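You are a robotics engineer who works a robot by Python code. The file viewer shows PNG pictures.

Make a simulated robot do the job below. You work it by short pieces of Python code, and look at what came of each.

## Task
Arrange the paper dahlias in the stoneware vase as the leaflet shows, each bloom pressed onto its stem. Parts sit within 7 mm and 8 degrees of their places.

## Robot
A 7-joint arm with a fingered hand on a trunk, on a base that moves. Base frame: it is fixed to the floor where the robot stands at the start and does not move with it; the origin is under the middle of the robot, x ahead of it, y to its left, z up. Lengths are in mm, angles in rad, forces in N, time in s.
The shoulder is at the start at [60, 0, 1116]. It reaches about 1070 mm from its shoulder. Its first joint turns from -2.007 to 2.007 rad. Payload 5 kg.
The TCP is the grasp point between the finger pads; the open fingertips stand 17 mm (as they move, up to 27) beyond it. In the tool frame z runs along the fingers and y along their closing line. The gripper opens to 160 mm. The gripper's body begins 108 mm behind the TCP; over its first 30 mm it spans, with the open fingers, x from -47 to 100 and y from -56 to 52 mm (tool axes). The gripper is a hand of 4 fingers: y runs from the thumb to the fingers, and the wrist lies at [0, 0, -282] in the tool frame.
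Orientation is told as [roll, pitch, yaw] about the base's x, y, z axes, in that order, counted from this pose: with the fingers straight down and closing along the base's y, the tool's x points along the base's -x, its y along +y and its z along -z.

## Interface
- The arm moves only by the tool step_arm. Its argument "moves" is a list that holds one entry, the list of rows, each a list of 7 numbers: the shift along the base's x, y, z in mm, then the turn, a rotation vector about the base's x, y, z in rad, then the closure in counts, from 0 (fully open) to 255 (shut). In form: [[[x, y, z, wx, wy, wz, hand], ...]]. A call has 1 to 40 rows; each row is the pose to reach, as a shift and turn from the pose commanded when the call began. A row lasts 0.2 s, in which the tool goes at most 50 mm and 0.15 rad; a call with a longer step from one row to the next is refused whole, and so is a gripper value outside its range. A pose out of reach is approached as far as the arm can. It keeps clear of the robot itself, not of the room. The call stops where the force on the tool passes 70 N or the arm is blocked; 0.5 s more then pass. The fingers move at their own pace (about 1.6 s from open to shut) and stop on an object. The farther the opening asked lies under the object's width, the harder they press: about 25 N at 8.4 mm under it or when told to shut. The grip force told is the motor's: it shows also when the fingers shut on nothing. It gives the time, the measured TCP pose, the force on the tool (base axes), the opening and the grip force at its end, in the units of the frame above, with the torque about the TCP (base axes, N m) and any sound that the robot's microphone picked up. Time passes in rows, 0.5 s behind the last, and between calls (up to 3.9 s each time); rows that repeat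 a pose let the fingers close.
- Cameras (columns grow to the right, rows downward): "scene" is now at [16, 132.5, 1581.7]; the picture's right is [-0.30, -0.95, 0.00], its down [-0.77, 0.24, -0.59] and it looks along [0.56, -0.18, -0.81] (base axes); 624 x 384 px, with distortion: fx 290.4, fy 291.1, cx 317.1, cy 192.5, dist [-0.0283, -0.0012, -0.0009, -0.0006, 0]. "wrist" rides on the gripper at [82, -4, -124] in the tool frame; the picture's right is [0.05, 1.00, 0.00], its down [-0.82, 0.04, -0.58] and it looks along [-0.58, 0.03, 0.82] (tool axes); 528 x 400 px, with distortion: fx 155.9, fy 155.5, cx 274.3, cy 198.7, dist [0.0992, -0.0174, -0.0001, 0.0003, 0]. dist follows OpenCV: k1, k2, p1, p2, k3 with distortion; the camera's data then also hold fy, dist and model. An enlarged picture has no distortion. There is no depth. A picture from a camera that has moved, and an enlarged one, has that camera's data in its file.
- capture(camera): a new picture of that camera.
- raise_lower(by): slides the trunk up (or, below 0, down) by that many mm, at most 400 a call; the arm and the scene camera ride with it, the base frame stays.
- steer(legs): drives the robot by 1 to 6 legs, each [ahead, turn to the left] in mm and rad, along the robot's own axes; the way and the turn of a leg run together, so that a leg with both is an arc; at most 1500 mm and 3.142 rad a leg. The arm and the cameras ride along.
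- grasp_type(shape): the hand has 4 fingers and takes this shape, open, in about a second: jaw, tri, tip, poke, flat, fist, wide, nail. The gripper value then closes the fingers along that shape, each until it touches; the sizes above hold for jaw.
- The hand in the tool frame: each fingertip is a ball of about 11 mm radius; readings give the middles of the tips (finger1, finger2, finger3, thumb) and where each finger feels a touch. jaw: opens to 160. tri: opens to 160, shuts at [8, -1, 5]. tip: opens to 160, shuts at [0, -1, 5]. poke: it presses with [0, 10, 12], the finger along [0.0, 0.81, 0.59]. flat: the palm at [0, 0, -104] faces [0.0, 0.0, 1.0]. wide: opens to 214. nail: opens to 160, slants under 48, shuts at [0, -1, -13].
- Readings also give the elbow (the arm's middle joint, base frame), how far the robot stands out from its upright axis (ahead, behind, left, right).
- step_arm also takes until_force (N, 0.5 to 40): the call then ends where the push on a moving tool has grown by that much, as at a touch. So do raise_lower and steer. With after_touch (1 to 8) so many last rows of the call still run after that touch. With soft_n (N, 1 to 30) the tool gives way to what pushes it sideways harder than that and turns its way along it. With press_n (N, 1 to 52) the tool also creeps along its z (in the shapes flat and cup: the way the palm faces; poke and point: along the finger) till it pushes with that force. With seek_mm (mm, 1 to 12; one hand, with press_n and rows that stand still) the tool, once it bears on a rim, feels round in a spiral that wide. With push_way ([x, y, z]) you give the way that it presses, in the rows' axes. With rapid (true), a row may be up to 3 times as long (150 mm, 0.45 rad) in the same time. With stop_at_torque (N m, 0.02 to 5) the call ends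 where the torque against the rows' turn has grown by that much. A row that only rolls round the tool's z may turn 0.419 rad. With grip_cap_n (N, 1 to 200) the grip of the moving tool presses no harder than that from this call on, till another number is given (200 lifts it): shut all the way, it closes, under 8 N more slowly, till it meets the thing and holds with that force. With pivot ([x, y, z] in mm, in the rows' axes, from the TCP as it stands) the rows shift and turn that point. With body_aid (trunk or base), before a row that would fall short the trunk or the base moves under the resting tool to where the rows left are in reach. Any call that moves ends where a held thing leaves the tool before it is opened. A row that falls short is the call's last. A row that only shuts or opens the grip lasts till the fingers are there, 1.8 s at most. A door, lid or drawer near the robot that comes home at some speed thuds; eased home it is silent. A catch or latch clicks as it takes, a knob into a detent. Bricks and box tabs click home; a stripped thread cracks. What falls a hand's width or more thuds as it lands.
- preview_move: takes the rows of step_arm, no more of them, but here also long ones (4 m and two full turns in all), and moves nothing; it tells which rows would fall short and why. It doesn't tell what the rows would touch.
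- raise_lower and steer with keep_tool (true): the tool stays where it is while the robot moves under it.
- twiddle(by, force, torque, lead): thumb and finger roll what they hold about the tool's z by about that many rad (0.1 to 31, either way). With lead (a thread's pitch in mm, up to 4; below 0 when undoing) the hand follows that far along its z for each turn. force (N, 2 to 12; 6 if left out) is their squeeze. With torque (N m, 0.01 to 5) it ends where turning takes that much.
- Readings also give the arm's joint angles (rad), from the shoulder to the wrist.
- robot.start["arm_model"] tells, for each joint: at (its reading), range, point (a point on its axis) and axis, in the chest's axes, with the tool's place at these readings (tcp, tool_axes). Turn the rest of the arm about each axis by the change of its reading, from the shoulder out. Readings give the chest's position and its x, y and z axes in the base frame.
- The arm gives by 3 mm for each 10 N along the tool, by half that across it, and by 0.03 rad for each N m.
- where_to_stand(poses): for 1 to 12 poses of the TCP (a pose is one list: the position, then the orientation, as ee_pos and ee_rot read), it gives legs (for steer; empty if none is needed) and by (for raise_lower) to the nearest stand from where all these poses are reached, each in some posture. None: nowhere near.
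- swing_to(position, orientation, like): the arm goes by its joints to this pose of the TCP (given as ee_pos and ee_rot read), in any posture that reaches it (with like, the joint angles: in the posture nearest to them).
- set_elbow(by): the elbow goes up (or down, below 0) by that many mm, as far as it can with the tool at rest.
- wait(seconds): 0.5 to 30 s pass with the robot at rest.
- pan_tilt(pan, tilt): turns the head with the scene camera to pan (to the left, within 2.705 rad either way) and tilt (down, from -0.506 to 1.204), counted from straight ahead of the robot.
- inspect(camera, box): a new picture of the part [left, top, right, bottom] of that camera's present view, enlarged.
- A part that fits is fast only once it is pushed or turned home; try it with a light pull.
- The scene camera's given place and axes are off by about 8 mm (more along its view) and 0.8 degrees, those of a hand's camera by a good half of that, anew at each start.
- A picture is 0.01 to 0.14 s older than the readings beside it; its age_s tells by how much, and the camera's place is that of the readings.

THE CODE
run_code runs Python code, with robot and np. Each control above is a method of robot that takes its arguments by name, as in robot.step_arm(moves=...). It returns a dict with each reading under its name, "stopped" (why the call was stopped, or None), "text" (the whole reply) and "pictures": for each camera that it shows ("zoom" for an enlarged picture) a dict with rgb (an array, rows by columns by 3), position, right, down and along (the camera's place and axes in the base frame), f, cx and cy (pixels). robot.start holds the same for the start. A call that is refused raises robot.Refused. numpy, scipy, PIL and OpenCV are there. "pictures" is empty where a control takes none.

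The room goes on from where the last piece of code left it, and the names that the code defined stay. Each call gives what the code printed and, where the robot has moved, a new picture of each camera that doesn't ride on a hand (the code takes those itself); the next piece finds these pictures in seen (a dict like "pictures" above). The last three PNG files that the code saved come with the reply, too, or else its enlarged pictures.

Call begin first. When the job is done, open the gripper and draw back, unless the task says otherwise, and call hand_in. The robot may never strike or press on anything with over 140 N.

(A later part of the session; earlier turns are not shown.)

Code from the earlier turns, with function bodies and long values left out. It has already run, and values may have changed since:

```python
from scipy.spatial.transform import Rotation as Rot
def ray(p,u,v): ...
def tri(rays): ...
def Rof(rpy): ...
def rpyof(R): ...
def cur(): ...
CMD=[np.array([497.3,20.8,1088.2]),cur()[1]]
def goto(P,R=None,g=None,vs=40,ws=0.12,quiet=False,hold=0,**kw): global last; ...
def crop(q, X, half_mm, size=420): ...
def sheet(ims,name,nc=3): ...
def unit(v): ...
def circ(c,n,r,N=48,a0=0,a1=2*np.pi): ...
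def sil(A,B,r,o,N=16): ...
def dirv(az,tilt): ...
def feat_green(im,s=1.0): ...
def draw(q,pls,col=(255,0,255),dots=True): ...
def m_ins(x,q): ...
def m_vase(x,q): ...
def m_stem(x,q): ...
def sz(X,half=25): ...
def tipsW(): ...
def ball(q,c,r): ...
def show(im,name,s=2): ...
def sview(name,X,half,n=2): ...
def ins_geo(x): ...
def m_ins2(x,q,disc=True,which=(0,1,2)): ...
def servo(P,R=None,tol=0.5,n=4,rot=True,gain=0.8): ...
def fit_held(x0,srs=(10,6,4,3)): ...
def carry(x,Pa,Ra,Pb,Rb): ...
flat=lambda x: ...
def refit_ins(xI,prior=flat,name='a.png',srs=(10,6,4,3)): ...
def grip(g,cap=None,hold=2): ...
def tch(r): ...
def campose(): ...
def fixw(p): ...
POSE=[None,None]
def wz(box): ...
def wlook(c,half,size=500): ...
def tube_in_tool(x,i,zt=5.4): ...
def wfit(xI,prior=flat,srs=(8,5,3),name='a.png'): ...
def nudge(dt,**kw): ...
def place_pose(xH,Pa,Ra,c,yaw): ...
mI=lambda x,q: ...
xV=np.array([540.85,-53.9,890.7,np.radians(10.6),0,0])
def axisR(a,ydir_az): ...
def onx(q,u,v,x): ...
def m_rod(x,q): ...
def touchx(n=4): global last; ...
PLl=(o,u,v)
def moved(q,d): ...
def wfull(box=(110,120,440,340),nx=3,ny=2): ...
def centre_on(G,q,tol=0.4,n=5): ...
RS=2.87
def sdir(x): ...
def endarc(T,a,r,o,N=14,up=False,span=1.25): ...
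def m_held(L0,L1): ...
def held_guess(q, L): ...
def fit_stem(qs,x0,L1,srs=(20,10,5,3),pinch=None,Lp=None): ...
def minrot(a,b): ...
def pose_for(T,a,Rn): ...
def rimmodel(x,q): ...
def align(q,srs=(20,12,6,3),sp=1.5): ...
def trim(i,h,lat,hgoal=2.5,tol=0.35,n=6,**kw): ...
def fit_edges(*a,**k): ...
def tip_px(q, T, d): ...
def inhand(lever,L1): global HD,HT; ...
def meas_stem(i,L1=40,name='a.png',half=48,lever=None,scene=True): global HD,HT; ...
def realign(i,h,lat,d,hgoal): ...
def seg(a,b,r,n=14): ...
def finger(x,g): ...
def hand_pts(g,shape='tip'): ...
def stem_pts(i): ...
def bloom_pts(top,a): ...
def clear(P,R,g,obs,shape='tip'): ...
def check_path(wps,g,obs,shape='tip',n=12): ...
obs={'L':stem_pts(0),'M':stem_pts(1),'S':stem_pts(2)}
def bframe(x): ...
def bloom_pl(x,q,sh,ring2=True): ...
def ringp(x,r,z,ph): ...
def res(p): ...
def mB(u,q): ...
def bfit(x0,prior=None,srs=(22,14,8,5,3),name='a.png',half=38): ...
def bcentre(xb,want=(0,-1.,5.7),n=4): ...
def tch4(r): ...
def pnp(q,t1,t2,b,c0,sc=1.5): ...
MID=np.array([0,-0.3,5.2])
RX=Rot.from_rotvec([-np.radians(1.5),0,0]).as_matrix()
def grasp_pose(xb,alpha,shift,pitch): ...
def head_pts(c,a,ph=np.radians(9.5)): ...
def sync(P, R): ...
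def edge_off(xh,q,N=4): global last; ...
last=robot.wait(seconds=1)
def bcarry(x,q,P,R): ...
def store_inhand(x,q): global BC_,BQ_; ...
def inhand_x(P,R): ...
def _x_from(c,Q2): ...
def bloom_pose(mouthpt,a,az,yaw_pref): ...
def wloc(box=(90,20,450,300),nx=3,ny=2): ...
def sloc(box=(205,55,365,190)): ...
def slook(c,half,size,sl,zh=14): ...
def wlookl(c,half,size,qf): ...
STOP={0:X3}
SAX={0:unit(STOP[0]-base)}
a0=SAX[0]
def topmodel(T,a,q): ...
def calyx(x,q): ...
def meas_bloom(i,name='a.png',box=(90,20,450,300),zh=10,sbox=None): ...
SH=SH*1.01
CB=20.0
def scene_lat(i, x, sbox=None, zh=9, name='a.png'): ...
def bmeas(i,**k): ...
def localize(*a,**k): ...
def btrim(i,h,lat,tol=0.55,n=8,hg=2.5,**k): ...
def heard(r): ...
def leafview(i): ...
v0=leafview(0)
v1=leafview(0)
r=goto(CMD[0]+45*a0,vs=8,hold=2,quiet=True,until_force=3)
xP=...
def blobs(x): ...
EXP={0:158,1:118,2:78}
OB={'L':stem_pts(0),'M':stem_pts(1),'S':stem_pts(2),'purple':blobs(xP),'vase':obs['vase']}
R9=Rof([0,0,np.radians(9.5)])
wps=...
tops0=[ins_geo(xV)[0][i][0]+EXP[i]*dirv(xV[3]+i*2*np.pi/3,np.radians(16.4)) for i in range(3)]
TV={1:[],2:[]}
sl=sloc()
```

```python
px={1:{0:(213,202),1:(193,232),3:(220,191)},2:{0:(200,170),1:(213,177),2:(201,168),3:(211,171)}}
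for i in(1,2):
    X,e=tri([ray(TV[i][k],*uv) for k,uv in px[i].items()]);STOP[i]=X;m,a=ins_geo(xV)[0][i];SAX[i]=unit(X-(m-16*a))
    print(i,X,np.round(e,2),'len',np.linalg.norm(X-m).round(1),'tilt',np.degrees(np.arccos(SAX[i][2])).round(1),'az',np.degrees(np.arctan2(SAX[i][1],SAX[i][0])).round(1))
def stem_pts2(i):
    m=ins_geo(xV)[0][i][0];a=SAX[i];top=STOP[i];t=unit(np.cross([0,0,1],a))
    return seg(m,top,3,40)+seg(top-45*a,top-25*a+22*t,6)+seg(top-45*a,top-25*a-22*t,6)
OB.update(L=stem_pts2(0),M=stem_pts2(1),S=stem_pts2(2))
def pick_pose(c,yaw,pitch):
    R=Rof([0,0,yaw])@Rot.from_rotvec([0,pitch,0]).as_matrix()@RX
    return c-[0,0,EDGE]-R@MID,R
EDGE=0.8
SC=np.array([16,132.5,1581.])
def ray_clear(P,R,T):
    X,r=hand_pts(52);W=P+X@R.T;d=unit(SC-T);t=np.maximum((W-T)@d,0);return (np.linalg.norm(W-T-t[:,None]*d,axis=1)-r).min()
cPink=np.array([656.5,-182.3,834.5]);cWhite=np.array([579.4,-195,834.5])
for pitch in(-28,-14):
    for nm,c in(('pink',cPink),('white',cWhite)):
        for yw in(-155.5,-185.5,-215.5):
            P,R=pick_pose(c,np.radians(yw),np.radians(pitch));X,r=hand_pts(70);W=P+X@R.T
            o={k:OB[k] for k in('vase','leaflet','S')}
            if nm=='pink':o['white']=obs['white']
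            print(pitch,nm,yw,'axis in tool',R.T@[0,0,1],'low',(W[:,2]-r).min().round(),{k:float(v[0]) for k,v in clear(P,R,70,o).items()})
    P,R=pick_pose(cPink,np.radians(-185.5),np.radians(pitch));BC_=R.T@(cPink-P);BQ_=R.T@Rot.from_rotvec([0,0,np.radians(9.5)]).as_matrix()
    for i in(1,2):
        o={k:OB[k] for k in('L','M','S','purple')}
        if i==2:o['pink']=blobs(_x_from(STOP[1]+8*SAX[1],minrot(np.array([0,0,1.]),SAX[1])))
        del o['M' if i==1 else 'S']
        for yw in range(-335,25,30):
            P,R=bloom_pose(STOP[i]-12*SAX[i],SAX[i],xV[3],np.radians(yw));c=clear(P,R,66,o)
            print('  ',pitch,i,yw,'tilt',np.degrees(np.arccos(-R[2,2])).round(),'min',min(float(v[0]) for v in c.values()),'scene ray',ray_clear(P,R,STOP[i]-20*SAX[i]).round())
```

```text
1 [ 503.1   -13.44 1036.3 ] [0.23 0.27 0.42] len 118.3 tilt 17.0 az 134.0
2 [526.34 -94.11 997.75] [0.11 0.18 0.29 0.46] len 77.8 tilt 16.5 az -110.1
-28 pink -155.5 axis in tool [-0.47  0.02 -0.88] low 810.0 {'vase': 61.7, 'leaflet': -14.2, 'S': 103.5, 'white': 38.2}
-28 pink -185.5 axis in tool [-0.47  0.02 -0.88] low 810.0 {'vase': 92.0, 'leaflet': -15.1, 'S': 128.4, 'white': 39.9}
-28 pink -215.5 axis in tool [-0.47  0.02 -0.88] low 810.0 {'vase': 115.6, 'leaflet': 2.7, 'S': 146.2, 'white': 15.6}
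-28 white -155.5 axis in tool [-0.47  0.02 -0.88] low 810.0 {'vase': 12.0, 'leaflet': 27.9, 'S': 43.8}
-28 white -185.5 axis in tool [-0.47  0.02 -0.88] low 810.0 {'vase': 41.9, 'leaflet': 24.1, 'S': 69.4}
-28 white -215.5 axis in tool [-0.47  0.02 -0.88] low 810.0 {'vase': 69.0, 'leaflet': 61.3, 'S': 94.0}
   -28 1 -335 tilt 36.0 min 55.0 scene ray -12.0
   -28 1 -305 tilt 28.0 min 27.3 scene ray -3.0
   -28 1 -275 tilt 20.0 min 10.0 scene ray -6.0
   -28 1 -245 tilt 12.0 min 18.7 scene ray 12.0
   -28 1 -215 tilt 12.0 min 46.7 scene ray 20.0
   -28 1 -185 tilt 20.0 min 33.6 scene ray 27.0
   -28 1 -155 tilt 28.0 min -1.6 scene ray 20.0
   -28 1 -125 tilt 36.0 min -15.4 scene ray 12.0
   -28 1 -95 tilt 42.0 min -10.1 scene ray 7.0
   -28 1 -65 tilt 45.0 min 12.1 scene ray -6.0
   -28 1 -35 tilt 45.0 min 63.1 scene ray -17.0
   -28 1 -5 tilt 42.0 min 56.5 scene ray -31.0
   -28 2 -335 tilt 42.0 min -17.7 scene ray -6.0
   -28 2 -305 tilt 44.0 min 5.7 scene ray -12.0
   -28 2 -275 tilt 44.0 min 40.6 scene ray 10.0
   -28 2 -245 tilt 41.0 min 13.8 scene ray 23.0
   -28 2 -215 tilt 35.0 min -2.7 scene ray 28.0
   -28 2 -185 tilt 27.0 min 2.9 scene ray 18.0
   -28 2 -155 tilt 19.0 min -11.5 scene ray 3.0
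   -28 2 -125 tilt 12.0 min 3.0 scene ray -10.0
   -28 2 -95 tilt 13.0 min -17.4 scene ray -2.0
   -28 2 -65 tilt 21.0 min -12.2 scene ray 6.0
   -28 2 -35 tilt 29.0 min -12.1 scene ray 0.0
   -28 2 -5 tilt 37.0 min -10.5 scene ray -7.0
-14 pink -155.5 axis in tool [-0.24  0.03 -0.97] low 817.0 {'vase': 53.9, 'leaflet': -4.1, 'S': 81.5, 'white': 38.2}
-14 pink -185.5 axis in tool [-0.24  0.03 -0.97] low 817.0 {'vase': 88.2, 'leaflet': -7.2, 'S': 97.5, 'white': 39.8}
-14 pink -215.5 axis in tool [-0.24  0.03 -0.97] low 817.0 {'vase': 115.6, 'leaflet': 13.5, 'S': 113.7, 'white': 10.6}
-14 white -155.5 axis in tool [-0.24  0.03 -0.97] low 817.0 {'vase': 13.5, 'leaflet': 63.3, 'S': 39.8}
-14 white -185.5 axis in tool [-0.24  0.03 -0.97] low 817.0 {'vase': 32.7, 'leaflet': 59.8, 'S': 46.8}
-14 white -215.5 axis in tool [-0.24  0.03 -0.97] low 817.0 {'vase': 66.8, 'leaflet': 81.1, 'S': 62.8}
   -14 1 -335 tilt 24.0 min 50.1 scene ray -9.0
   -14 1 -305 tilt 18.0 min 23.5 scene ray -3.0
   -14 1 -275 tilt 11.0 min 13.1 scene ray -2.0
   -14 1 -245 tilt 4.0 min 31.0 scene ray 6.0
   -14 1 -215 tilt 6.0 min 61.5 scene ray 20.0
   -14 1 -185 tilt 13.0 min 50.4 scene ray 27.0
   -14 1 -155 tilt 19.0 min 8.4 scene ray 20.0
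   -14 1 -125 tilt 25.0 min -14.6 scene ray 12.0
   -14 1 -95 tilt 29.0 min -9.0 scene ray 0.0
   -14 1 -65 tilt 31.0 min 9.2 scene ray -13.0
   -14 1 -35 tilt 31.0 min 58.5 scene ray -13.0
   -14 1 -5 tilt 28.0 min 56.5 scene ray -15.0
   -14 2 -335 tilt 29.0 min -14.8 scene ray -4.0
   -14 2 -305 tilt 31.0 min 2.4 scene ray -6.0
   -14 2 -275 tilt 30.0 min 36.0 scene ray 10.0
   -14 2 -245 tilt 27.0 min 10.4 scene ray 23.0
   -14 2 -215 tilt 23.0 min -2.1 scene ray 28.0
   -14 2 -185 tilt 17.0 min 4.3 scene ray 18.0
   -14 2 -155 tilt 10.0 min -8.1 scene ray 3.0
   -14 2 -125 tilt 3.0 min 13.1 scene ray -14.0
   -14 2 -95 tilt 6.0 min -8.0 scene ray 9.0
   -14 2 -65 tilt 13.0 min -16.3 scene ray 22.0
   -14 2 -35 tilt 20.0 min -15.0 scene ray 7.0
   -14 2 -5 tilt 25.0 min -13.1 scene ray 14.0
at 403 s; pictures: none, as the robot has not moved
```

```python
for pitch in(15,28):
    for nm,c in(('pink',cPink),('white',cWhite)):
        for yw in(-155.5,-185.5,-215.5):
            P,R=pick_pose(c,np.radians(yw),np.radians(pitch));X,r=hand_pts(70);W=P+X@R.T
            o={k:OB[k] for k in('vase','leaflet','S')}
            if nm=='pink':o['white']=obs['white']
            print(pitch,nm,yw,'axis in tool',R.T@[0,0,1],'low',(W[:,2]-r).min().round(),{k:float(v[0]) for k,v in clear(P,R,70,o).items()})
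    P,R=pick_pose(cPink,np.radians(-185.5),np.radians(pitch));BC_=R.T@(cPink-P);BQ_=R.T@Rot.from_rotvec([0,0,np.radians(9.5)]).as_matrix()
    for i in(1,2):
        o={k:OB[k] for k in('L','M','S','purple')}
        if i==2:o['pink']=blobs(_x_from(STOP[1]+8*SAX[1],minrot(np.array([0,0,1.]),SAX[1])))
        del o['M' if i==1 else 'S']
        for yw in range(-335,25,30):
            P,R=bloom_pose(STOP[i]-12*SAX[i],SAX[i],xV[3],np.radians(yw));c=clear(P,R,66,o)
            m=min(float(v[0]) for v in c.values())
            if m>12:print('  ',pitch,i,yw,'tilt',np.degrees(np.arccos(-R[2,2])).round(),'min',m,'scene ray',ray_clear(P,R,STOP[i]-20*SAX[i]).round())
```

```text
15 pink -155.5 axis in tool [ 0.26  0.03 -0.97] low 817.0 {'vase': 39.7, 'leaflet': 19.9, 'S': 59.5, 'white': 38.1}
15 pink -185.5 axis in tool [ 0.26  0.03 -0.97] low 817.0 {'vase': 57.2, 'leaflet': 34.1, 'S': 32.9, 'white': 38.5}
15 pink -215.5 axis in tool [ 0.26  0.03 -0.97] low 817.0 {'vase': 59.4, 'leaflet': 15.9, 'S': 40.3, 'white': 2.9}
15 white -155.5 axis in tool [ 0.26  0.03 -0.97] low 817.0 {'vase': 22.1, 'leaflet': 76.6, 'S': 42.8}
15 white -185.5 axis in tool [ 0.26  0.03 -0.97] low 817.0 {'vase': 14.8, 'leaflet': 107.4, 'S': 32.2}
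15 white -215.5 axis in tool [ 0.26  0.03 -0.97] low 817.0 {'vase': 37.0, 'leaflet': 86.9, 'S': 3.9}
   15 1 -335 tilt 17.0 min 35.9 scene ray 21.0
   15 1 -305 tilt 24.0 min 14.3 scene ray 10.0
   15 1 -275 tilt 28.0 min 19.9 scene ray -7.0
   15 1 -245 tilt 31.0 min 40.4 scene ray -7.0
   15 1 -215 tilt 32.0 min 62.0 scene ray -12.0
   15 1 -185 tilt 30.0 min 59.3 scene ray -6.0
   15 1 -155 tilt 27.0 min 19.0 scene ray -15.0
   15 1 -35 tilt 3.0 min 42.5 scene ray 19.0
   15 1 -5 tilt 10.0 min 56.5 scene ray 24.0
   15 2 -275 tilt 3.0 min 17.8 scene ray -9.0
   15 2 -215 tilt 18.0 min 13.7 scene ray 28.0
   15 2 -125 tilt 31.0 min 18.7 scene ray -6.0
28 pink -155.5 axis in tool [ 0.47  0.02 -0.88] low 810.0 {'vase': 35.3, 'leaflet': 24.0, 'S': 60.2, 'white': 34.5}
28 pink -185.5 axis in tool [ 0.47  0.02 -0.88] low 810.0 {'vase': 36.4, 'leaflet': 34.1, 'S': 14.4, 'white': 31.2}
28 pink -215.5 axis in tool [ 0.47  0.02 -0.88] low 810.0 {'vase': 29.2, 'leaflet': 15.9, 'S': 6.5, 'white': -2.1}
28 white -155.5 axis in tool [ 0.47  0.02 -0.88] low 810.0 {'vase': 27.6, 'leaflet': 82.2, 'S': 55.3}
28 white -185.5 axis in tool [ 0.47  0.02 -0.88] low 810.0 {'vase': 8.4, 'leaflet': 107.4, 'S': 32.4}
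28 white -215.5 axis in tool [ 0.47  0.02 -0.88] low 810.0 {'vase': 15.1, 'leaflet': 86.9, 'S': -3.3}
   28 1 -335 tilt 27.0 min 23.2 scene ray 21.0
   28 1 -275 tilt 41.0 min 23.0 scene ray -3.0
   28 1 -245 tilt 44.0 min 40.4 scene ray -1.0
   28 1 -215 tilt 45.0 min 62.0 scene ray -9.0
   28 1 -185 tilt 43.0 min 59.3 scene ray -29.0
   28 1 -155 tilt 37.0 min 22.0 scene ray -17.0
   28 1 -35 tilt 11.0 min 27.6 scene ray 19.0
   28 1 -5 tilt 18.0 min 52.8 scene ray 27.0
   28 2 -125 tilt 44.0 min 18.7 scene ray -6.0
   28 2 -95 tilt 44.0 min 13.3 scene ray 9.0
at 403 s; pictures: none, as the robot has not moved
```

```python
P,R=pick_pose(cPink,np.radians(-185.5),np.radians(15))
OB['white']=obs['white']
wps=[([520,-235,1090],R9),([540,-245,1060],Rof([0,0,np.radians(-88)])),([600,-240,980],Rof([0,0,np.radians(-185.5)])),(P+[0,0,45],R)]
check_path(wps,72,OB)
for w_ in wps: goto(*w_,g=142,quiet=True,vs=30,hold=1)
xb,q=bfit(np.r_[cPink,np.radians(9.5),0,0],prior=flat,srs=(18,10,6,3))
def approach(xb,yaw,pitch,stops=(18,0)):
    for s in stops:
        P,R=pick_pose(xb[:3],yaw,pitch)
        r=goto(*sync(P+[0,0,s],R),vs=4 if s==0 else 8,hold=2,quiet=True,**(dict(until_force=2) if s==0 else {}))
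        xb,q=bfit(xb,prior=flat,srs=(18,10,6,3))
    for k in range(6):
        P,R=pick_pose(xb[:3],yaw,pitch);d=P-POSE[0];dt=R.T@d;print('to go',d)
        if abs(d[2])<0.45 and np.hypot(*d[:2])<0.9:break
        goto(CMD[0]+d*0.7,hold=2,quiet=True);xb,q=bfit(xb,prior=flat,srs=(18,10,6,3))
    return xb,q
xb,q=approach(xb,np.radians(-185.5),np.radians(15));tch4(last)
show(wz((200,130,350,250)),'b.png',2)
```

```text
leg to [ 520 -235 1090] {'L': 67.5, 'M': 35.0, 'S': 64.1, 'purple': 49.9, 'vase': 152.4, 'leaflet': 266.6, 'white': 220.8}
 leg to [ 540 -245 1060] {'L': 55.4, 'M': 97.4, 'S': 74.5, 'purple': 45.0, 'vase': 161.3, 'leaflet': 162.6, 'white': 202.2}
 leg to [ 600 -240  980] {'L': 80.5, 'M': 136.1, 'S': 78.5, 'purple': 89.2, 'vase': 119.3, 'leaflet': 146.3, 'white': 120.6}
 leg to [ 655. -182.  884.] {'L': 50.6, 'M': 115.7, 'S': 43.2, 'purple': 58.5, 'vase': 65.7, 'leaflet': 56.3, 'white': 56.7}
bloom [ 655.85 -182.27  833.39] [ 9.49 -0.   -0.  ] in tool [-10.53  -3.5   47.86] axis [ 0.26  0.03 -0.97] ball
bloom [ 655.01 -182.11  833.22] [ 9.5 -0.  -0. ] in tool [-5.86 -0.7  21.95] axis [ 0.26  0.02 -0.97] ball
bloom [ 655.72 -181.75  833.14] [ 9.54  0.   -0.  ] in tool [1.2  0.05 5.25] axis [ 0.26  0.02 -0.97] ball
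to go [ 1.12 -0.45 -0.53]
bloom [ 655.72 -181.69  833.8 ] [ 9.56  0.   -0.  ] in tool [-0.12 -0.24  3.92] axis [ 0.26  0.02 -0.97] ball
to go [-0.46  0.02  0.4 ]
t 415.9 gap 71.6 gf 0.0 F [0.41, 0.05, -0.29] 
  tips [[30.1, 124.3, -15.7], [0.5, 46.2, 6.5], [-29.8, 124.7, -15.2], [0.0, -48.7, 3.8]] 
  touch None
at 416 s; pictures: scene, a.png, b.png
```

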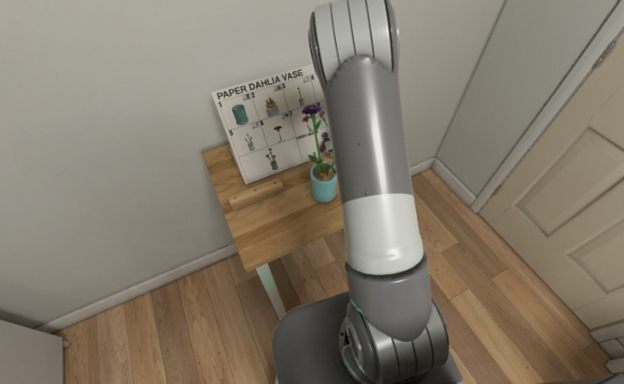

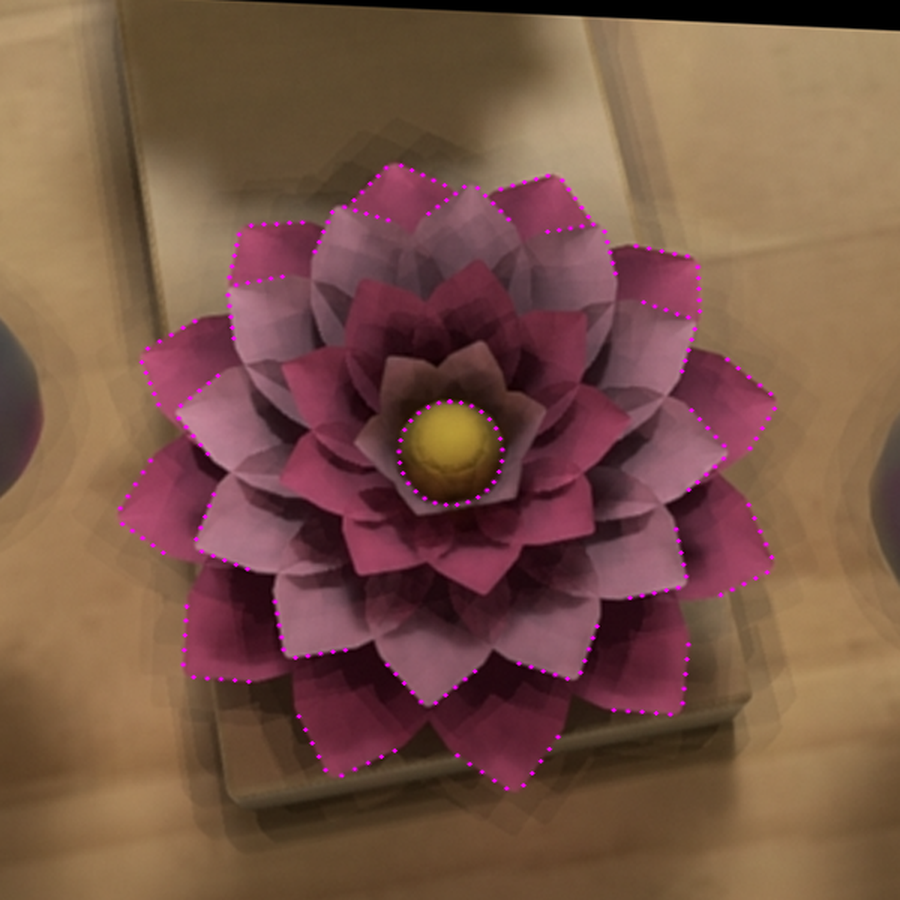

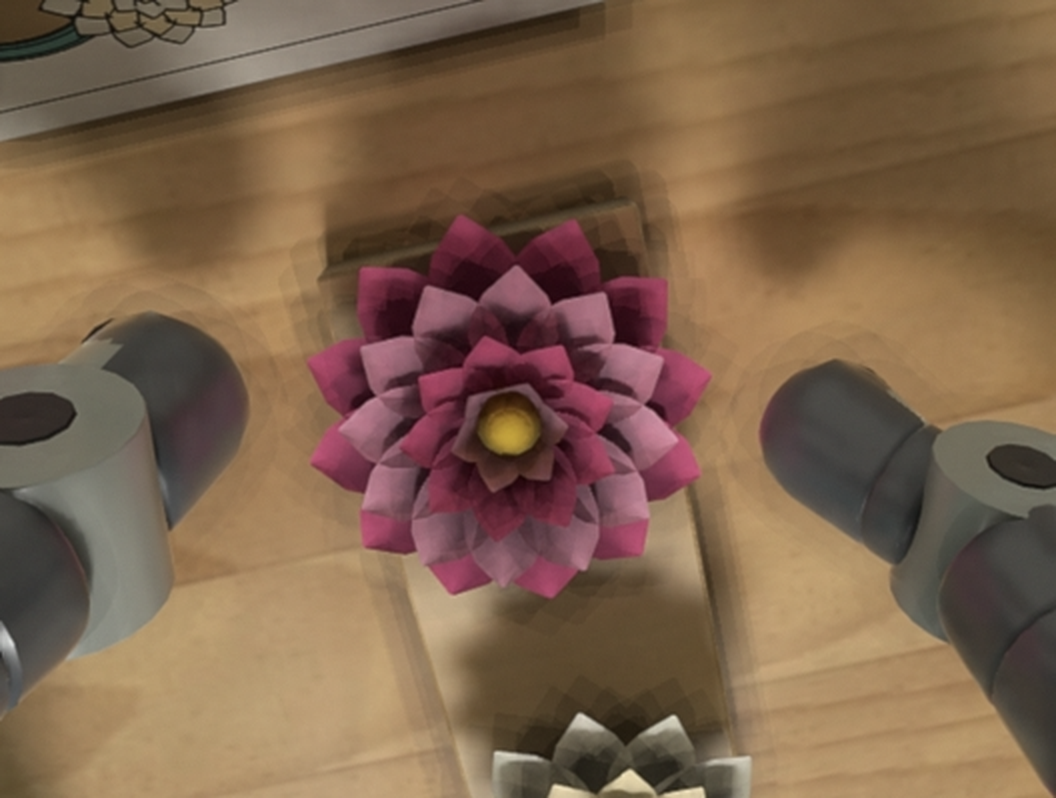

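```python
def take(xb):
    global last
    r=goto(CMD[0],g=255,hold=7,quiet=True,grip_cap_n=4);tch(r)
    last=robot.wait(seconds=1);tch(last)
    xh,q=bfit(xb,srs=(16,10,6,3));o=edge_off(xh,q)
    if o is None or abs(o.mean())>1.1: print('not centred');return xh,q,False
    r=goto(CMD[0],g=255,hold=3,quiet=True,grip_cap_n=6.5);tch(r)
    r=goto(CMD[0]+[0,0,5],vs=1.5,hold=1,quiet=True);tch(r)
    xh,q=bfit(bcarry(xh,q,*cur()),srs=(18,10,6,3));o=edge_off(xh,q,4)
    if o is None or abs(o.mean())>1.3: print('creeps');return xh,q,False
    r=goto(CMD[0]+[0,0,14],vs=3,hold=1,quiet=True);tch(r)
    xh,q=bfit(bcarry(xh,q,*cur()),srs=(18,10,6,3));store_inhand(xh,q);return xh,q,True
xh,q,ok=take(xb);print(ok)
```

```text
t 418.5 gap 51.3 gf 4.3 F [0.16, 0.0, 0.06] tips [0.5, 35.7, 5.6] [-0.8, -39.0, 3.7] touch [None, [0.4, 26.6, 6.5], None, [0.2, -27.7, 4.0]]
t 419.5 gap 51.3 gf 4.5 F [-0.03, 0.16, -0.05] tips [0.5, 35.7, 5.6] [-0.8, -39.0, 3.7] touch [None, [0.7, 27.4, 6.6], None, [0.1, -28.5, 3.9]]
bloom [ 655.81 -181.46  834.01] [9.64 0.04 0.04] in tool [-0.05 -0.47  3.72] axis [ 0.26  0.02 -0.97] ball
t 421.6 gap 51.3 gf 4.2 F [0.14, -0.14, 0.04] tips [0.5, 35.7, 5.6] [-0.8, -39.0, 3.7] touch [None, [-0.2, 27.9, 6.4], None, [-0.4, -28.2, 4.2]]
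touch [[-0.3, 27.1, 6.0], [-0.4, -27.8, 4.0]] edge above ball centres [-0.21  0.2 ] edge vs tip plane [-1.68 -1.02]
t 422.4 gap 50.6 gf 6.8 F [0.0, 0.05, -0.06] tips [0.3, 35.0, 6.0] [-0.8, -39.0, 3.7] touch [None, [0.1, 26.4, 4.6], None, [-0.2, -28.4, 4.1]]
t 423.5 gap 50.6 gf 6.0 F [0.6, 0.3, -0.1] tips [0.3, 35.0, 6.0] [-0.8, -39.0, 3.7] touch [None, [0.3, 27.3, 5.0], None, [0.1, -27.6, 4.1]]
bloom [ 655.83 -180.66  838.6 ] [ 9.62 -0.13  0.08] in tool [-0.04 -0.7   3.65] axis [ 0.26  0.02 -0.97] ball
t 425.6 gap 50.6 gf 6.0 F [0.19, -0.28, -0.1] tips [0.3, 35.0, 6.0] [-0.8, -39.0, 3.7] touch [None, [-0.3, 27.3, 5.1], None, [0.3, -28.3, 4.3]]
touch [[-0.2, 27.0, 5.1], [0.0, -28.1, 4.2]] edge above ball centres [0.76 0.16] edge vs tip plane [-0.94 -0.97]
t 427.0 gap 50.2 gf 6.9 F [0.4, 0.2, 0.9] tips [0.3, 35.0, 6.0] [-0.8, -39.0, 3.7] touch [None, [-0.2, 26.8, 5.6], None, [-0.5, -27.6, 4.9]]
bloom [ 656.79 -181.01  851.72] [ 9.58 -0.06  0.19] in tool [-0.09 -0.5   3.76] axis [ 0.26  0.02 -0.97] ball
True
at 427 s; pictures: scene, a.png
```

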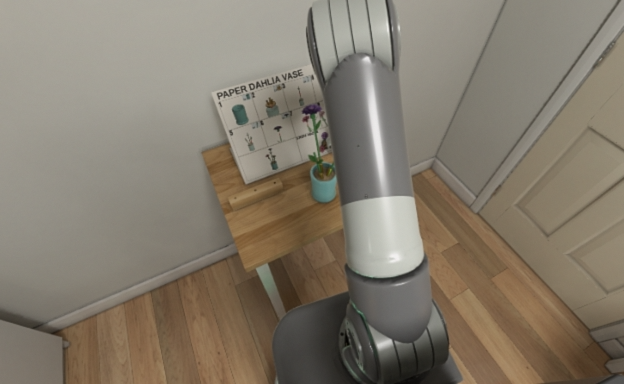

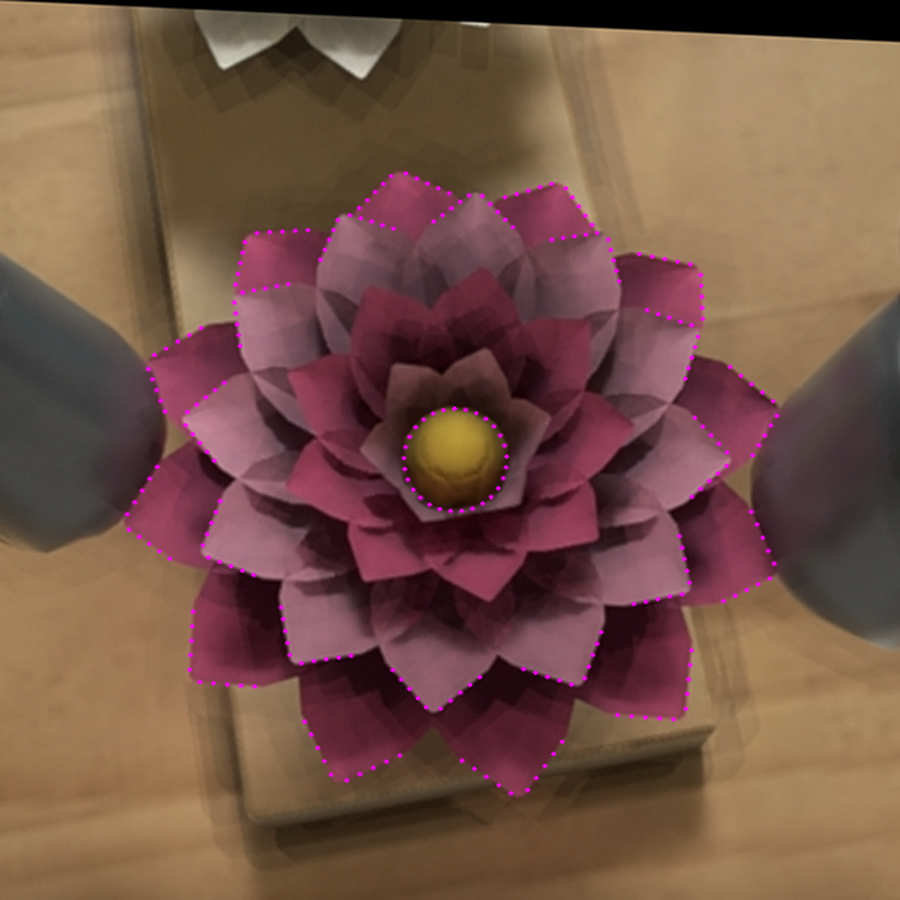

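```python
a1=SAX[1];Pt,Rt=bloom_pose(STOP[1]+10*a1,a1,xV[3],np.radians(-5));print(Pt,np.degrees(rpyof(Rt)))
Rc0=CMD[1].copy();Rm=Rot.from_rotvec([0,0,np.radians(90)]).as_matrix()@Rc0
wps=[([640,-205,940],Rc0),([590,-215,1130],Rc0),([545,-150,1150],Rm),(Pt+[0,-20,80],Rt),(Pt+20*a1,Rt)]
check_path(wps,52,OB)
for w_ in wps:
    r=goto(*w_,vs=20,ws=0.1,quiet=True);tch(r)
    if r['stopped']:break
else:
    r=goto(Pt,Rt,vs=5,hold=2,quiet=True)
    def scene_lat(i,x,sbox=None,zh=14,name='a.png'):
        a=SAX[i];sl=sloc() if sbox is None else sloc(sbox);s=slook(STOP[i]+a*0,38,700,sl,zh)
        v=unit(STOP[i]-s['position']);e1=unit(np.cross(v,a))
        def mb(u,q):
            y=x.copy();y[:3]+=u[0]*e1+u[1]*a;return bloom_pl(y,q,SH)[:-1]
        u=fit_edges([s],mb,np.zeros(2),srs=(12,8,5,3))
        ms=lambda w,q:sil(STOP[i]+w[0]*e1-52*a,STOP[i]+w[0]*e1-62*a,RS,q['position'],10)+sil(STOP[i]+w[0]*e1-14*a,STOP[i]+w[0]*e1-26*a,RS,q['position'],10)
        w=fit_edges([s],ms,np.zeros(1),srs=(8,5,3),feat=feat_green,mingrad=0.8)
        n=bframe(x)[:,2];mm=x[:3]-CB*n+u[0]*e1+u[1]*a-(STOP[i]+w[0]*e1)
        print('scene: head shift',u,'stem shift %.2f'%w[0],'side offset %.2f'%(mm@e1),'gap %.2f'%(mm@a),'e1',e1)
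        if name: sheet([s,draw(s,mb(u,s)+ms(w,s))],name,2)
        return mm@e1,e1,mm@a
    BOX=(110,110,440,330)
    h,lat=bmeas(1,box=BOX)
```

```text
[ 497.18   -6.01 1068.61] [-9.91  2.08 -6.48]
 leg to [ 640 -205  940] {'L': 57.2, 'M': 107.3, 'S': 36.4, 'purple': 57.4, 'vase': 61.4, 'leaflet': 44.9, 'white': 40.5}
 leg to [ 590 -215 1130] {'L': 52.5, 'M': 135.1, 'S': 68.9, 'purple': 53.5, 'vase': 97.9, 'leaflet': 102.9, 'white': 91.8}
 leg to [ 545 -150 1150] {'L': 110.8, 'M': 154.5, 'S': 134.5, 'purple': 87.6, 'vase': 222.8, 'leaflet': 194.2, 'white': 270.0}
 leg to [ 497.  -26. 1149.] {'L': 48.0, 'M': 88.1, 'S': 134.8, 'purple': 32.3, 'vase': 218.6, 'leaflet': 193.6, 'white': 287.2}
 leg to [ 493.   -2. 1088.] {'L': 94.4, 'M': 45.7, 'S': 97.7, 'purple': 76.2, 'vase': 168.3, 'leaflet': 227.9, 'white': 280.7}
t 428.5 gap 50.2 gf 6.8 F [-0.1, -1.1, 0.3] tips [0.3, 35.0, 6.0] [-0.8, -39.0, 3.7] touch [None, [0.1, 27.0, 4.9], None, [-0.2, -27.2, 3.5]]
t 430.9 gap 50.2 gf 6.5 F [0.2, -0.6, -0.4] tips [0.3, 35.0, 6.0] [-0.8, -39.0, 3.7] touch [None, [0.3, 26.9, 5.4], None, [-1.0, -28.0, 3.9]]
t 434.7 gap 50.2 gf 6.5 F [0.2, -0.3, -0.3] tips [0.3, 35.0, 6.0] [-0.8, -39.0, 3.7] touch [None, [0.3, 27.4, 5.0], None, [0.0, -28.5, 3.8]]
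t 438.5 gap 50.2 gf 6.5 F [-0.4, 0.1, -0.2] tips [0.3, 35.0, 6.0] [-0.8, -39.0, 3.7] touch [None, [0.1, 26.8, 4.9], None, [0.1, -28.4, 3.4]]
t 439.7 gap 50.2 gf 6.1 F [-0.5, -0.5, -0.3] tips [0.3, 35.0, 6.0] [-0.8, -39.0, 3.7] touch [None, [0.5, 26.9, 4.3], None, [-0.4, -28.5, 4.2]]
bloom [ 494.96   -8.43 1063.79] [-169.68  -12.39  -11.35] in tool [-0.03 -0.52  3.73] axis [ 0.25  0.02 -0.97] ball
h 7.65 lat [-2.43 -1.6  -0.16] |2.91| angle [-0.09  0.33 -0.09]
scene: head shift [-0.29 -0.15] stem shift -0.01 side offset 1.42 gap 7.50 e1 [-0.07 -0.98  0.2 ]
 -> lat [-2.41 -1.38 -0.21] |2.79|
at 441 s; pictures: scene, a.png
```

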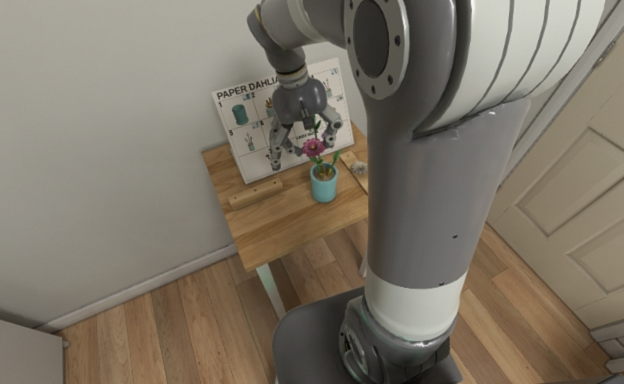

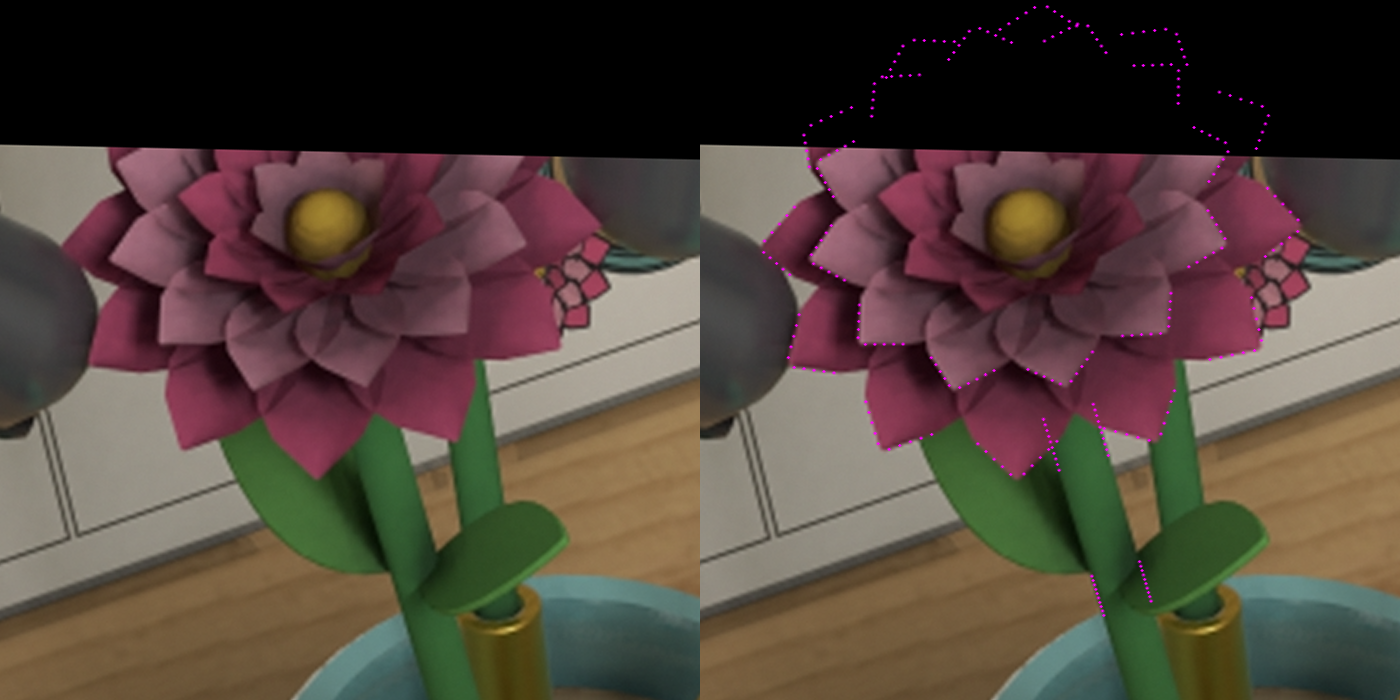

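```python
goto(CMD[0]-lat-(h-3.5)*a1,vs=3,hold=2,quiet=True);h,lat=bmeas(1,box=BOX,zh=19)
h,lat=btrim(1,h,lat,box=BOX,zh=19)
if np.linalg.norm(lat)<0.7:
    r=goto(CMD[0]-(h+5)*a1,vs=1,until_force=1.5,hold=1);tch(r);print(heard(r))
    h,lat=bmeas(1,box=BOX,zh=19)
```

```text
bloom [ 499.41   -7.37 1059.69] [-169.63  -12.35  -11.44] in tool [-0.03 -0.51  3.73] axis [ 0.25  0.02 -0.97] ball
h 3.88 lat [ 0.25  0.93 -0.15] |0.97| angle [-0.06  0.29 -0.08]
scene: head shift [-0.24 -0.05] stem shift 0.17 side offset -1.36 gap 3.83 e1 [-0.07 -0.98  0.2 ]
 -> lat [ 0.27  1.24 -0.22] |1.29|
h 2.49 [-0.27  0.5  -0.17] |0.59|
h 2.58 [-0.17  0.52 -0.15] |0.57|
h 3.00 [ 0.37 -0.28  0.14] |0.49|
pos [501.9, -9.3, 1056.4] rot [-0.175, 0.036, -0.118] F [-0.4, 0.2, -0.7] T [0.0, 0.0, -0.03] gap 50.2 gf 6.9 stop None
   err [-0.51 -0.72  0.16] mrad [-2.03 -0.02 -4.79] q [-0.099, 0.15, -0.019, 1.934, -0.553, 1.339, -1.672]
t 446.3 gap 50.2 gf 6.9 F [-0.4, 0.2, -0.7] tips [0.3, 35.0, 6.0] [-0.8, -39.0, 3.7] touch [None, [0.1, 26.9, 4.5], None, [1.1, -27.8, 4.5]]
[]
bloom [ 501.06  -10.59 1052.3 ] [-169.79  -12.4   -11.37] in tool [-0.03 -0.51  3.72] axis [ 0.25  0.02 -0.97] ball
h -4.86 lat [ 0.87 -1.07  0.42] |1.44| angle [-0.1   0.3  -0.09]
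scene: head shift [-0.1  -0.16] stem shift 0.61 side offset 0.35 gap -5.02 e1 [-0.07 -0.98  0.2 ]
 -> lat [ 0.9  -0.51  0.3 ] |1.08|
at 446 s; pictures: scene, a.png
```

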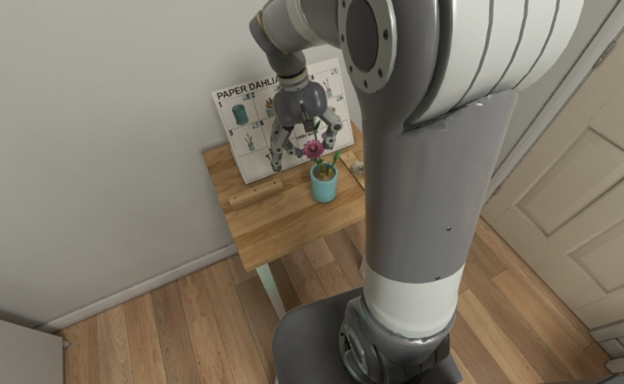

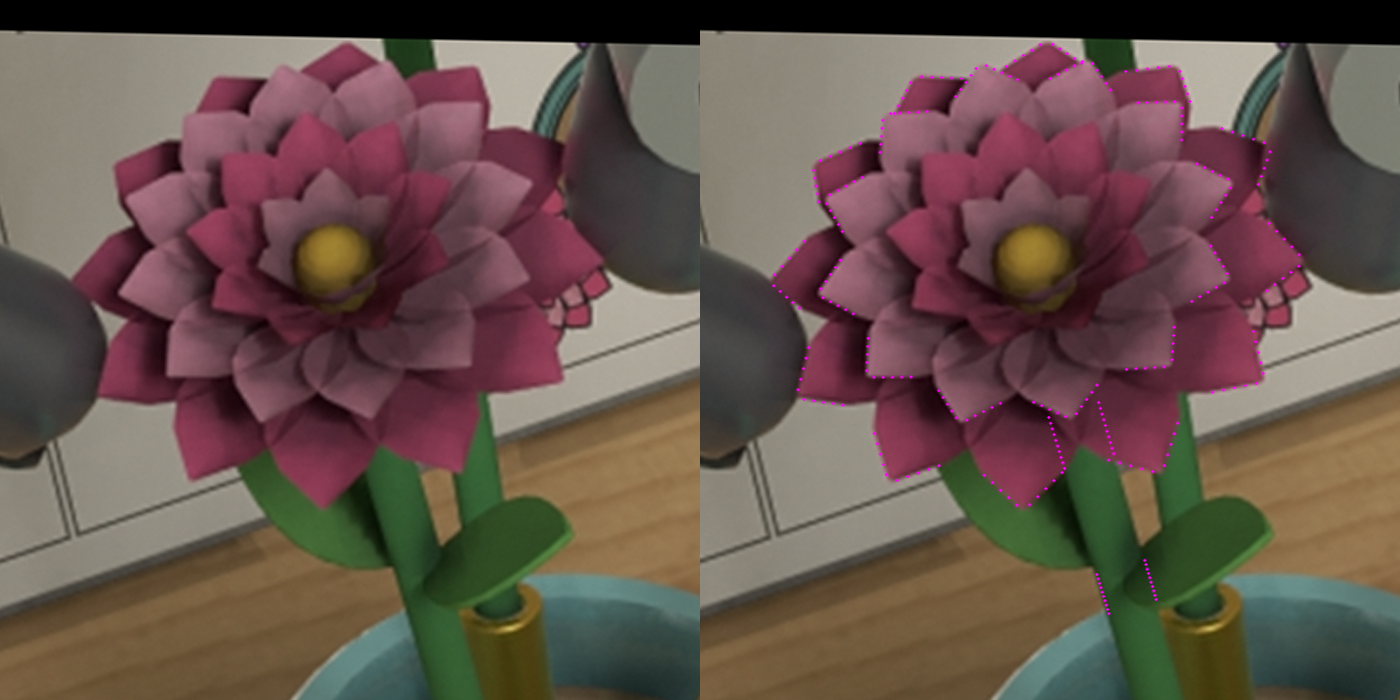

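```python
def press_on(i,lat,**k):
    a=SAX[i]
    r=goto(CMD[0]-14*a-0.6*lat,vs=1,until_force=2.5,hold=1,quiet=True);tch(r);print(heard(r));hd=heard(r)
    h,lat=bmeas(i,**k)
    r=goto(CMD[0]-1.8*a,vs=0.8,hold=3,quiet=True);tch(r);print(heard(r));hd+=heard(r)
    h,lat=bmeas(i,**k)
    c=STOP[i]-30*a;v0=crop(sz(c,20),c,42,600)
    r=goto(CMD[0]+6*a,vs=1,hold=2,quiet=True,until_force=8);tch(r);print(heard(r))
    h2,lat=bmeas(i,**k)
    v1=crop(sz(c,20),c,42,600);sheet([v0,v1],'b.png',2);return h,h2
print(press_on(1,lat,box=BOX,zh=19))
```

```text
** CMD reset; stopped in row 11: the force on the tool changed by as much as was asked; the commanded pose now lies on the row's line, as far along as the tool got
pos [503.0, -9.8, 1047.9] rot [-0.177, 0.036, -0.116] F [0.0, 1.0, 2.1] T [-0.01, 0.04, 0.0] gap 50.2 gf 6.1 stop stopped in row 11: the force on the tool changed by as much as was asked; the commanded pose now lies on the row's line, as far along as the tool got
   err [-1.71  1.42  5.23] mrad [-4.01  0.2  -2.72] q [-0.098, 0.162, -0.019, 1.941, -0.546, 1.314, -1.662]
t 449.1 gap 50.2 gf 6.1 F [0.0, 1.0, 2.1] tips [0.3, 35.0, 6.0] [-0.8, -39.0, 3.7] touch [None, [-0.1, 26.6, 5.1], None, [-0.1, -28.1, 4.1]]
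['heard: snap']
bloom [ 502.22  -11.12 1044.1 ] [-169.72  -12.33  -11.08] in tool [ 0.08 -0.5   3.38] axis [ 0.25  0.02 -0.97] ball
h -12.36 lat [ 0.13 -0.04  0.04] |0.14| angle [ 0.01  0.6  -0.13]
scene: head shift [-0.11  0.07] stem shift 0.09 side offset -0.17 gap -12.29 e1 [-0.07 -0.98  0.2 ]
 -> lat [0.14 0.12 0.  ] |0.18|
t 450.3 gap 50.2 gf 6.7 F [-0.33, 0.54, 3.17] tips [0.3, 35.0, 6.0] [-0.8, -39.0, 3.7] touch [None, [-0.4, 27.4, 4.5], None, [0.8, -28.4, 3.8]]
[]
bloom [ 502.27  -11.19 1044.06] [-169.72  -12.22  -11.07] in tool [ 0.08 -0.49  3.26] axis [ 0.25  0.02 -0.97] ball
h -12.46 lat [ 0.26 -0.15  0.09] |0.32| angle [ 0.08  0.62 -0.12]
scene: head shift [-0.07 -0.04] stem shift 0.20 side offset -0.13 gap -12.50 e1 [-0.07 -0.98  0.2 ]
 -> lat [0.28 0.07 0.04] |0.29|
t 452.1 gap 50.2 gf 6.5 F [-0.24, 0.11, -0.18] tips [0.3, 35.0, 6.0] [-0.8, -39.0, 3.7] touch [None, [-0.5, 27.6, 4.2], None, [0.4, -28.6, 4.5]]
[]
bloom [ 502.34  -10.96 1048.13] [-169.73  -12.2   -10.8 ] in tool [ 0.   -0.52  3.66] axis [ 0.24  0.02 -0.97] ball
h -8.00 lat [ 0.98 -0.57  0.33] |1.18| angle [ 0.1   0.85 -0.16]
scene: head shift [-0.1   0.07] stem shift 0.47 side offset -0.01 gap -7.92 e1 [-0.07 -0.98  0.2 ]
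 -> lat [ 1.02 -0.13  0.24] |1.05|
(np.float64(-12.479361427081614), np.float64(-7.958534830165803))
at 452 s; pictures: scene, a.png, b.png
```

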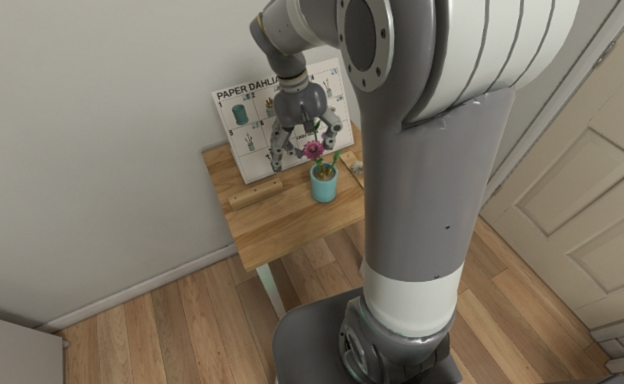

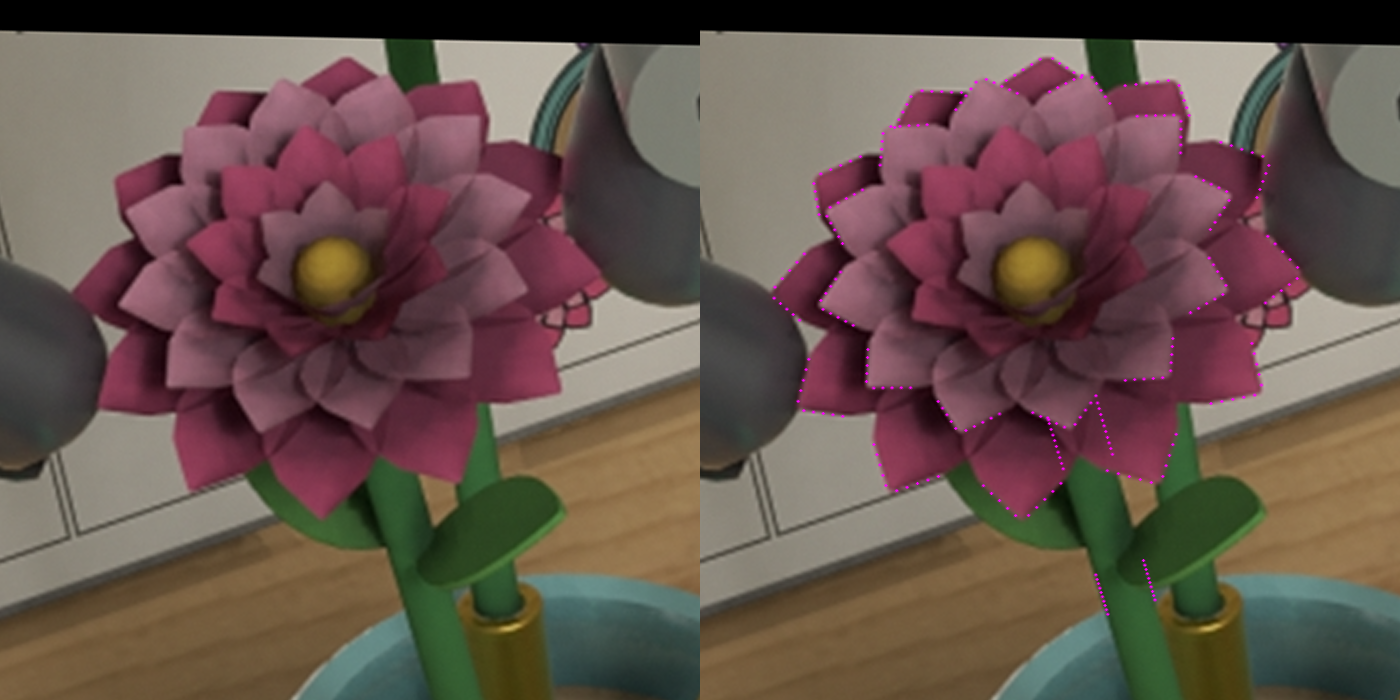

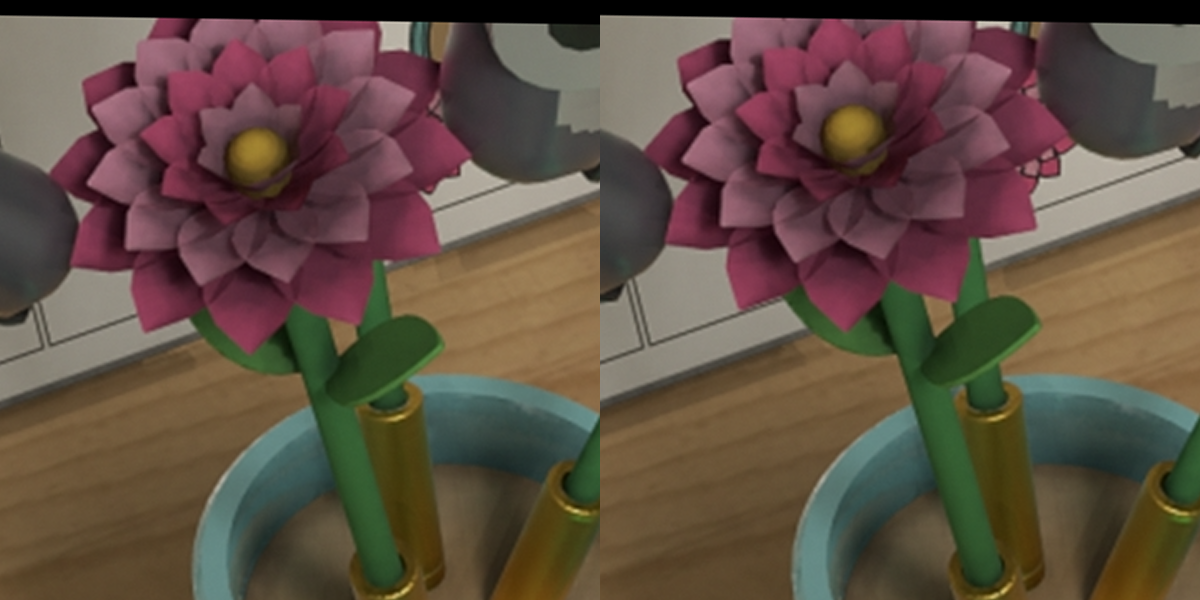

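```python
r=goto(CMD[0]-6*a1,vs=1,hold=2,quiet=True);tch(r)
h,lat=bmeas(1,box=BOX,zh=19,name=None)
r=goto(CMD[0]+0.8*a1,g=145,hold=2,quiet=True);tch(r)
r=goto(CMD[0]+45*a1,vs=8,hold=2,quiet=True,until_force=3);tch(r)
xK,q=bfit(_x_from(STOP[1]+7.8*a1,minrot(np.array([0,0,1.]),a1)@Rot.from_rotvec([0,0,xV[3]]).as_matrix()),srs=(18,10,6,3))
OB['pink']=blobs(xK);del OB['white']
for pitch in(0,-8,-15):
    for yw in(-155.5,-185.5,-215.5,-245.5):
        P,R=pick_pose(cWhite,np.radians(yw),np.radians(pitch));X,r=hand_pts(70);W=P+X@R.T
        print(pitch,yw,'low',(W[:,2]-r).min().round(),{k:float(v[0]) for k,v in clear(P,R,70,{k:OB[k] for k in('vase','leaflet','S')}).items()})
    P,R=pick_pose(cWhite,np.radians(-185.5),np.radians(pitch));BC_=R.T@(cWhite-P);BQ_=R.T@Rot.from_rotvec([0,0,np.radians(9.5)]).as_matrix()
    o={k:OB[k] for k in('L','M','purple','pink')}
    for yw in (-305,-275,-245,-125,-95):
        P,R=bloom_pose(STOP[2]-12*SAX[2],SAX[2],xV[3],np.radians(yw));c=clear(P,R,68,o)
        print('   place',pitch,yw,np.degrees(rpyof(R)).round(),'min',min(float(v[0]) for v in c.values()),'scene ray',ray_clear(P,R,STOP[2]-20*SAX[2]).round())
```

```text
t 453.8 gap 50.2 gf 6.8 F [-0.47, 0.68, 3.88] tips [0.3, 35.0, 6.0] [-0.8, -39.0, 3.7] touch [None, [0.7, 26.9, 3.7], None, [-0.4, -28.2, 4.0]]
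bloom [ 502.01  -12.58 1044.17] [-169.75  -11.78  -11.03] in tool [ 0.2  -0.49  2.87] axis [ 0.25  0.01 -0.97] ball
h -12.42 lat [ 0.15 -1.01  0.25] |1.05| angle [ 0.46  0.65 -0.05]
scene: head shift [-0.09 -0.11] stem shift 0.76 side offset 0.17 gap -12.53 e1 [-0.07 -0.98  0.2 ]
 -> lat [ 0.2  -0.34  0.12] |0.41|
t 456.1 gap 67.5 gf 0.0 F [0.15, -0.27, 0.07] tips [0.3, 43.3, 5.2] [0.3, -46.8, 3.5] touch None
t 458.5 gap 67.5 gf 0.0 F [0.07, 0.01, -0.23] tips [0.3, 43.3, 5.2] [0.3, -46.8, 3.5] touch None
bloom [ 501.61  -11.86 1043.85] [ 10.29 -12.17 -11.26] in tool [-10.84  -0.94  44.74] axis [ 0.25  0.02 -0.97] ball
0 -155.5 low 821.0 {'vase': 16.0, 'leaflet': 71.9, 'S': 40.6}
0 -185.5 low 821.0 {'vase': 22.9, 'leaflet': 97.9, 'S': 33.6}
0 -215.5 low 821.0 {'vase': 54.5, 'leaflet': 84.9, 'S': 32.9}
0 -245.5 low 821.0 {'vase': 73.6, 'leaflet': 71.7, 'S': 47.6}
   place 0 -305 [  6. -16.  55.] min -3.0 scene ray -8.0
   place 0 -275 [ -3. -16.  86.] min 29.1 scene ray 7.0
   place 0 -245 [-10. -11. 117.] min 2.8 scene ray 23.0
   place 0 -125 [  -3.   16. -125.] min 18.1 scene ray -11.0
   place 0 -95 [  6.  16. -94.] min 1.4 scene ray 9.0
-8 -155.5 low 820.0 {'vase': 14.3, 'leaflet': 70.3, 'S': 39.4}
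-8 -185.5 low 820.0 {'vase': 28.4, 'leaflet': 75.9, 'S': 39.8}
-8 -215.5 low 820.0 {'vase': 62.7, 'leaflet': 82.7, 'S': 49.7}
-8 -245.5 low 820.0 {'vase': 90.0, 'leaflet': 70.7, 'S': 65.8}
   place -8 -305 [  6. -24.  54.] min 0.4 scene ray -5.0
   place -8 -275 [ -3. -24.  87.] min 33.2 scene ray 10.0
   place -8 -245 [-11. -19. 119.] min 7.8 scene ray 23.0
   place -8 -125 [  -3.    8. -124.] min 16.7 scene ray -13.0
   place -8 -95 [  6.   8. -94.] min -3.7 scene ray 9.0
-15 -155.5 low 817.0 {'vase': 13.3, 'leaflet': 60.6, 'S': 39.6}
-15 -185.5 low 817.0 {'vase': 33.4, 'leaflet': 57.1, 'S': 48.2}
-15 -215.5 low 817.0 {'vase': 67.1, 'leaflet': 80.4, 'S': 65.0}
-15 -245.5 low 817.0 {'vase': 92.7, 'leaflet': 69.8, 'S': 82.0}
   place -15 -305 [  6. -31.  54.] min 2.8 scene ray -7.0
   place -15 -275 [ -4. -31.  88.] min 36.0 scene ray 10.0
   place -15 -245 [-12. -26. 120.] min 9.9 scene ray 23.0
   place -15 -125 [  -3.    1. -124.] min 12.3 scene ray -14.0
   place -15 -95 [  6.   1. -95.] min -8.7 scene ray 9.0
at 459 s; pictures: scene, a.png
```

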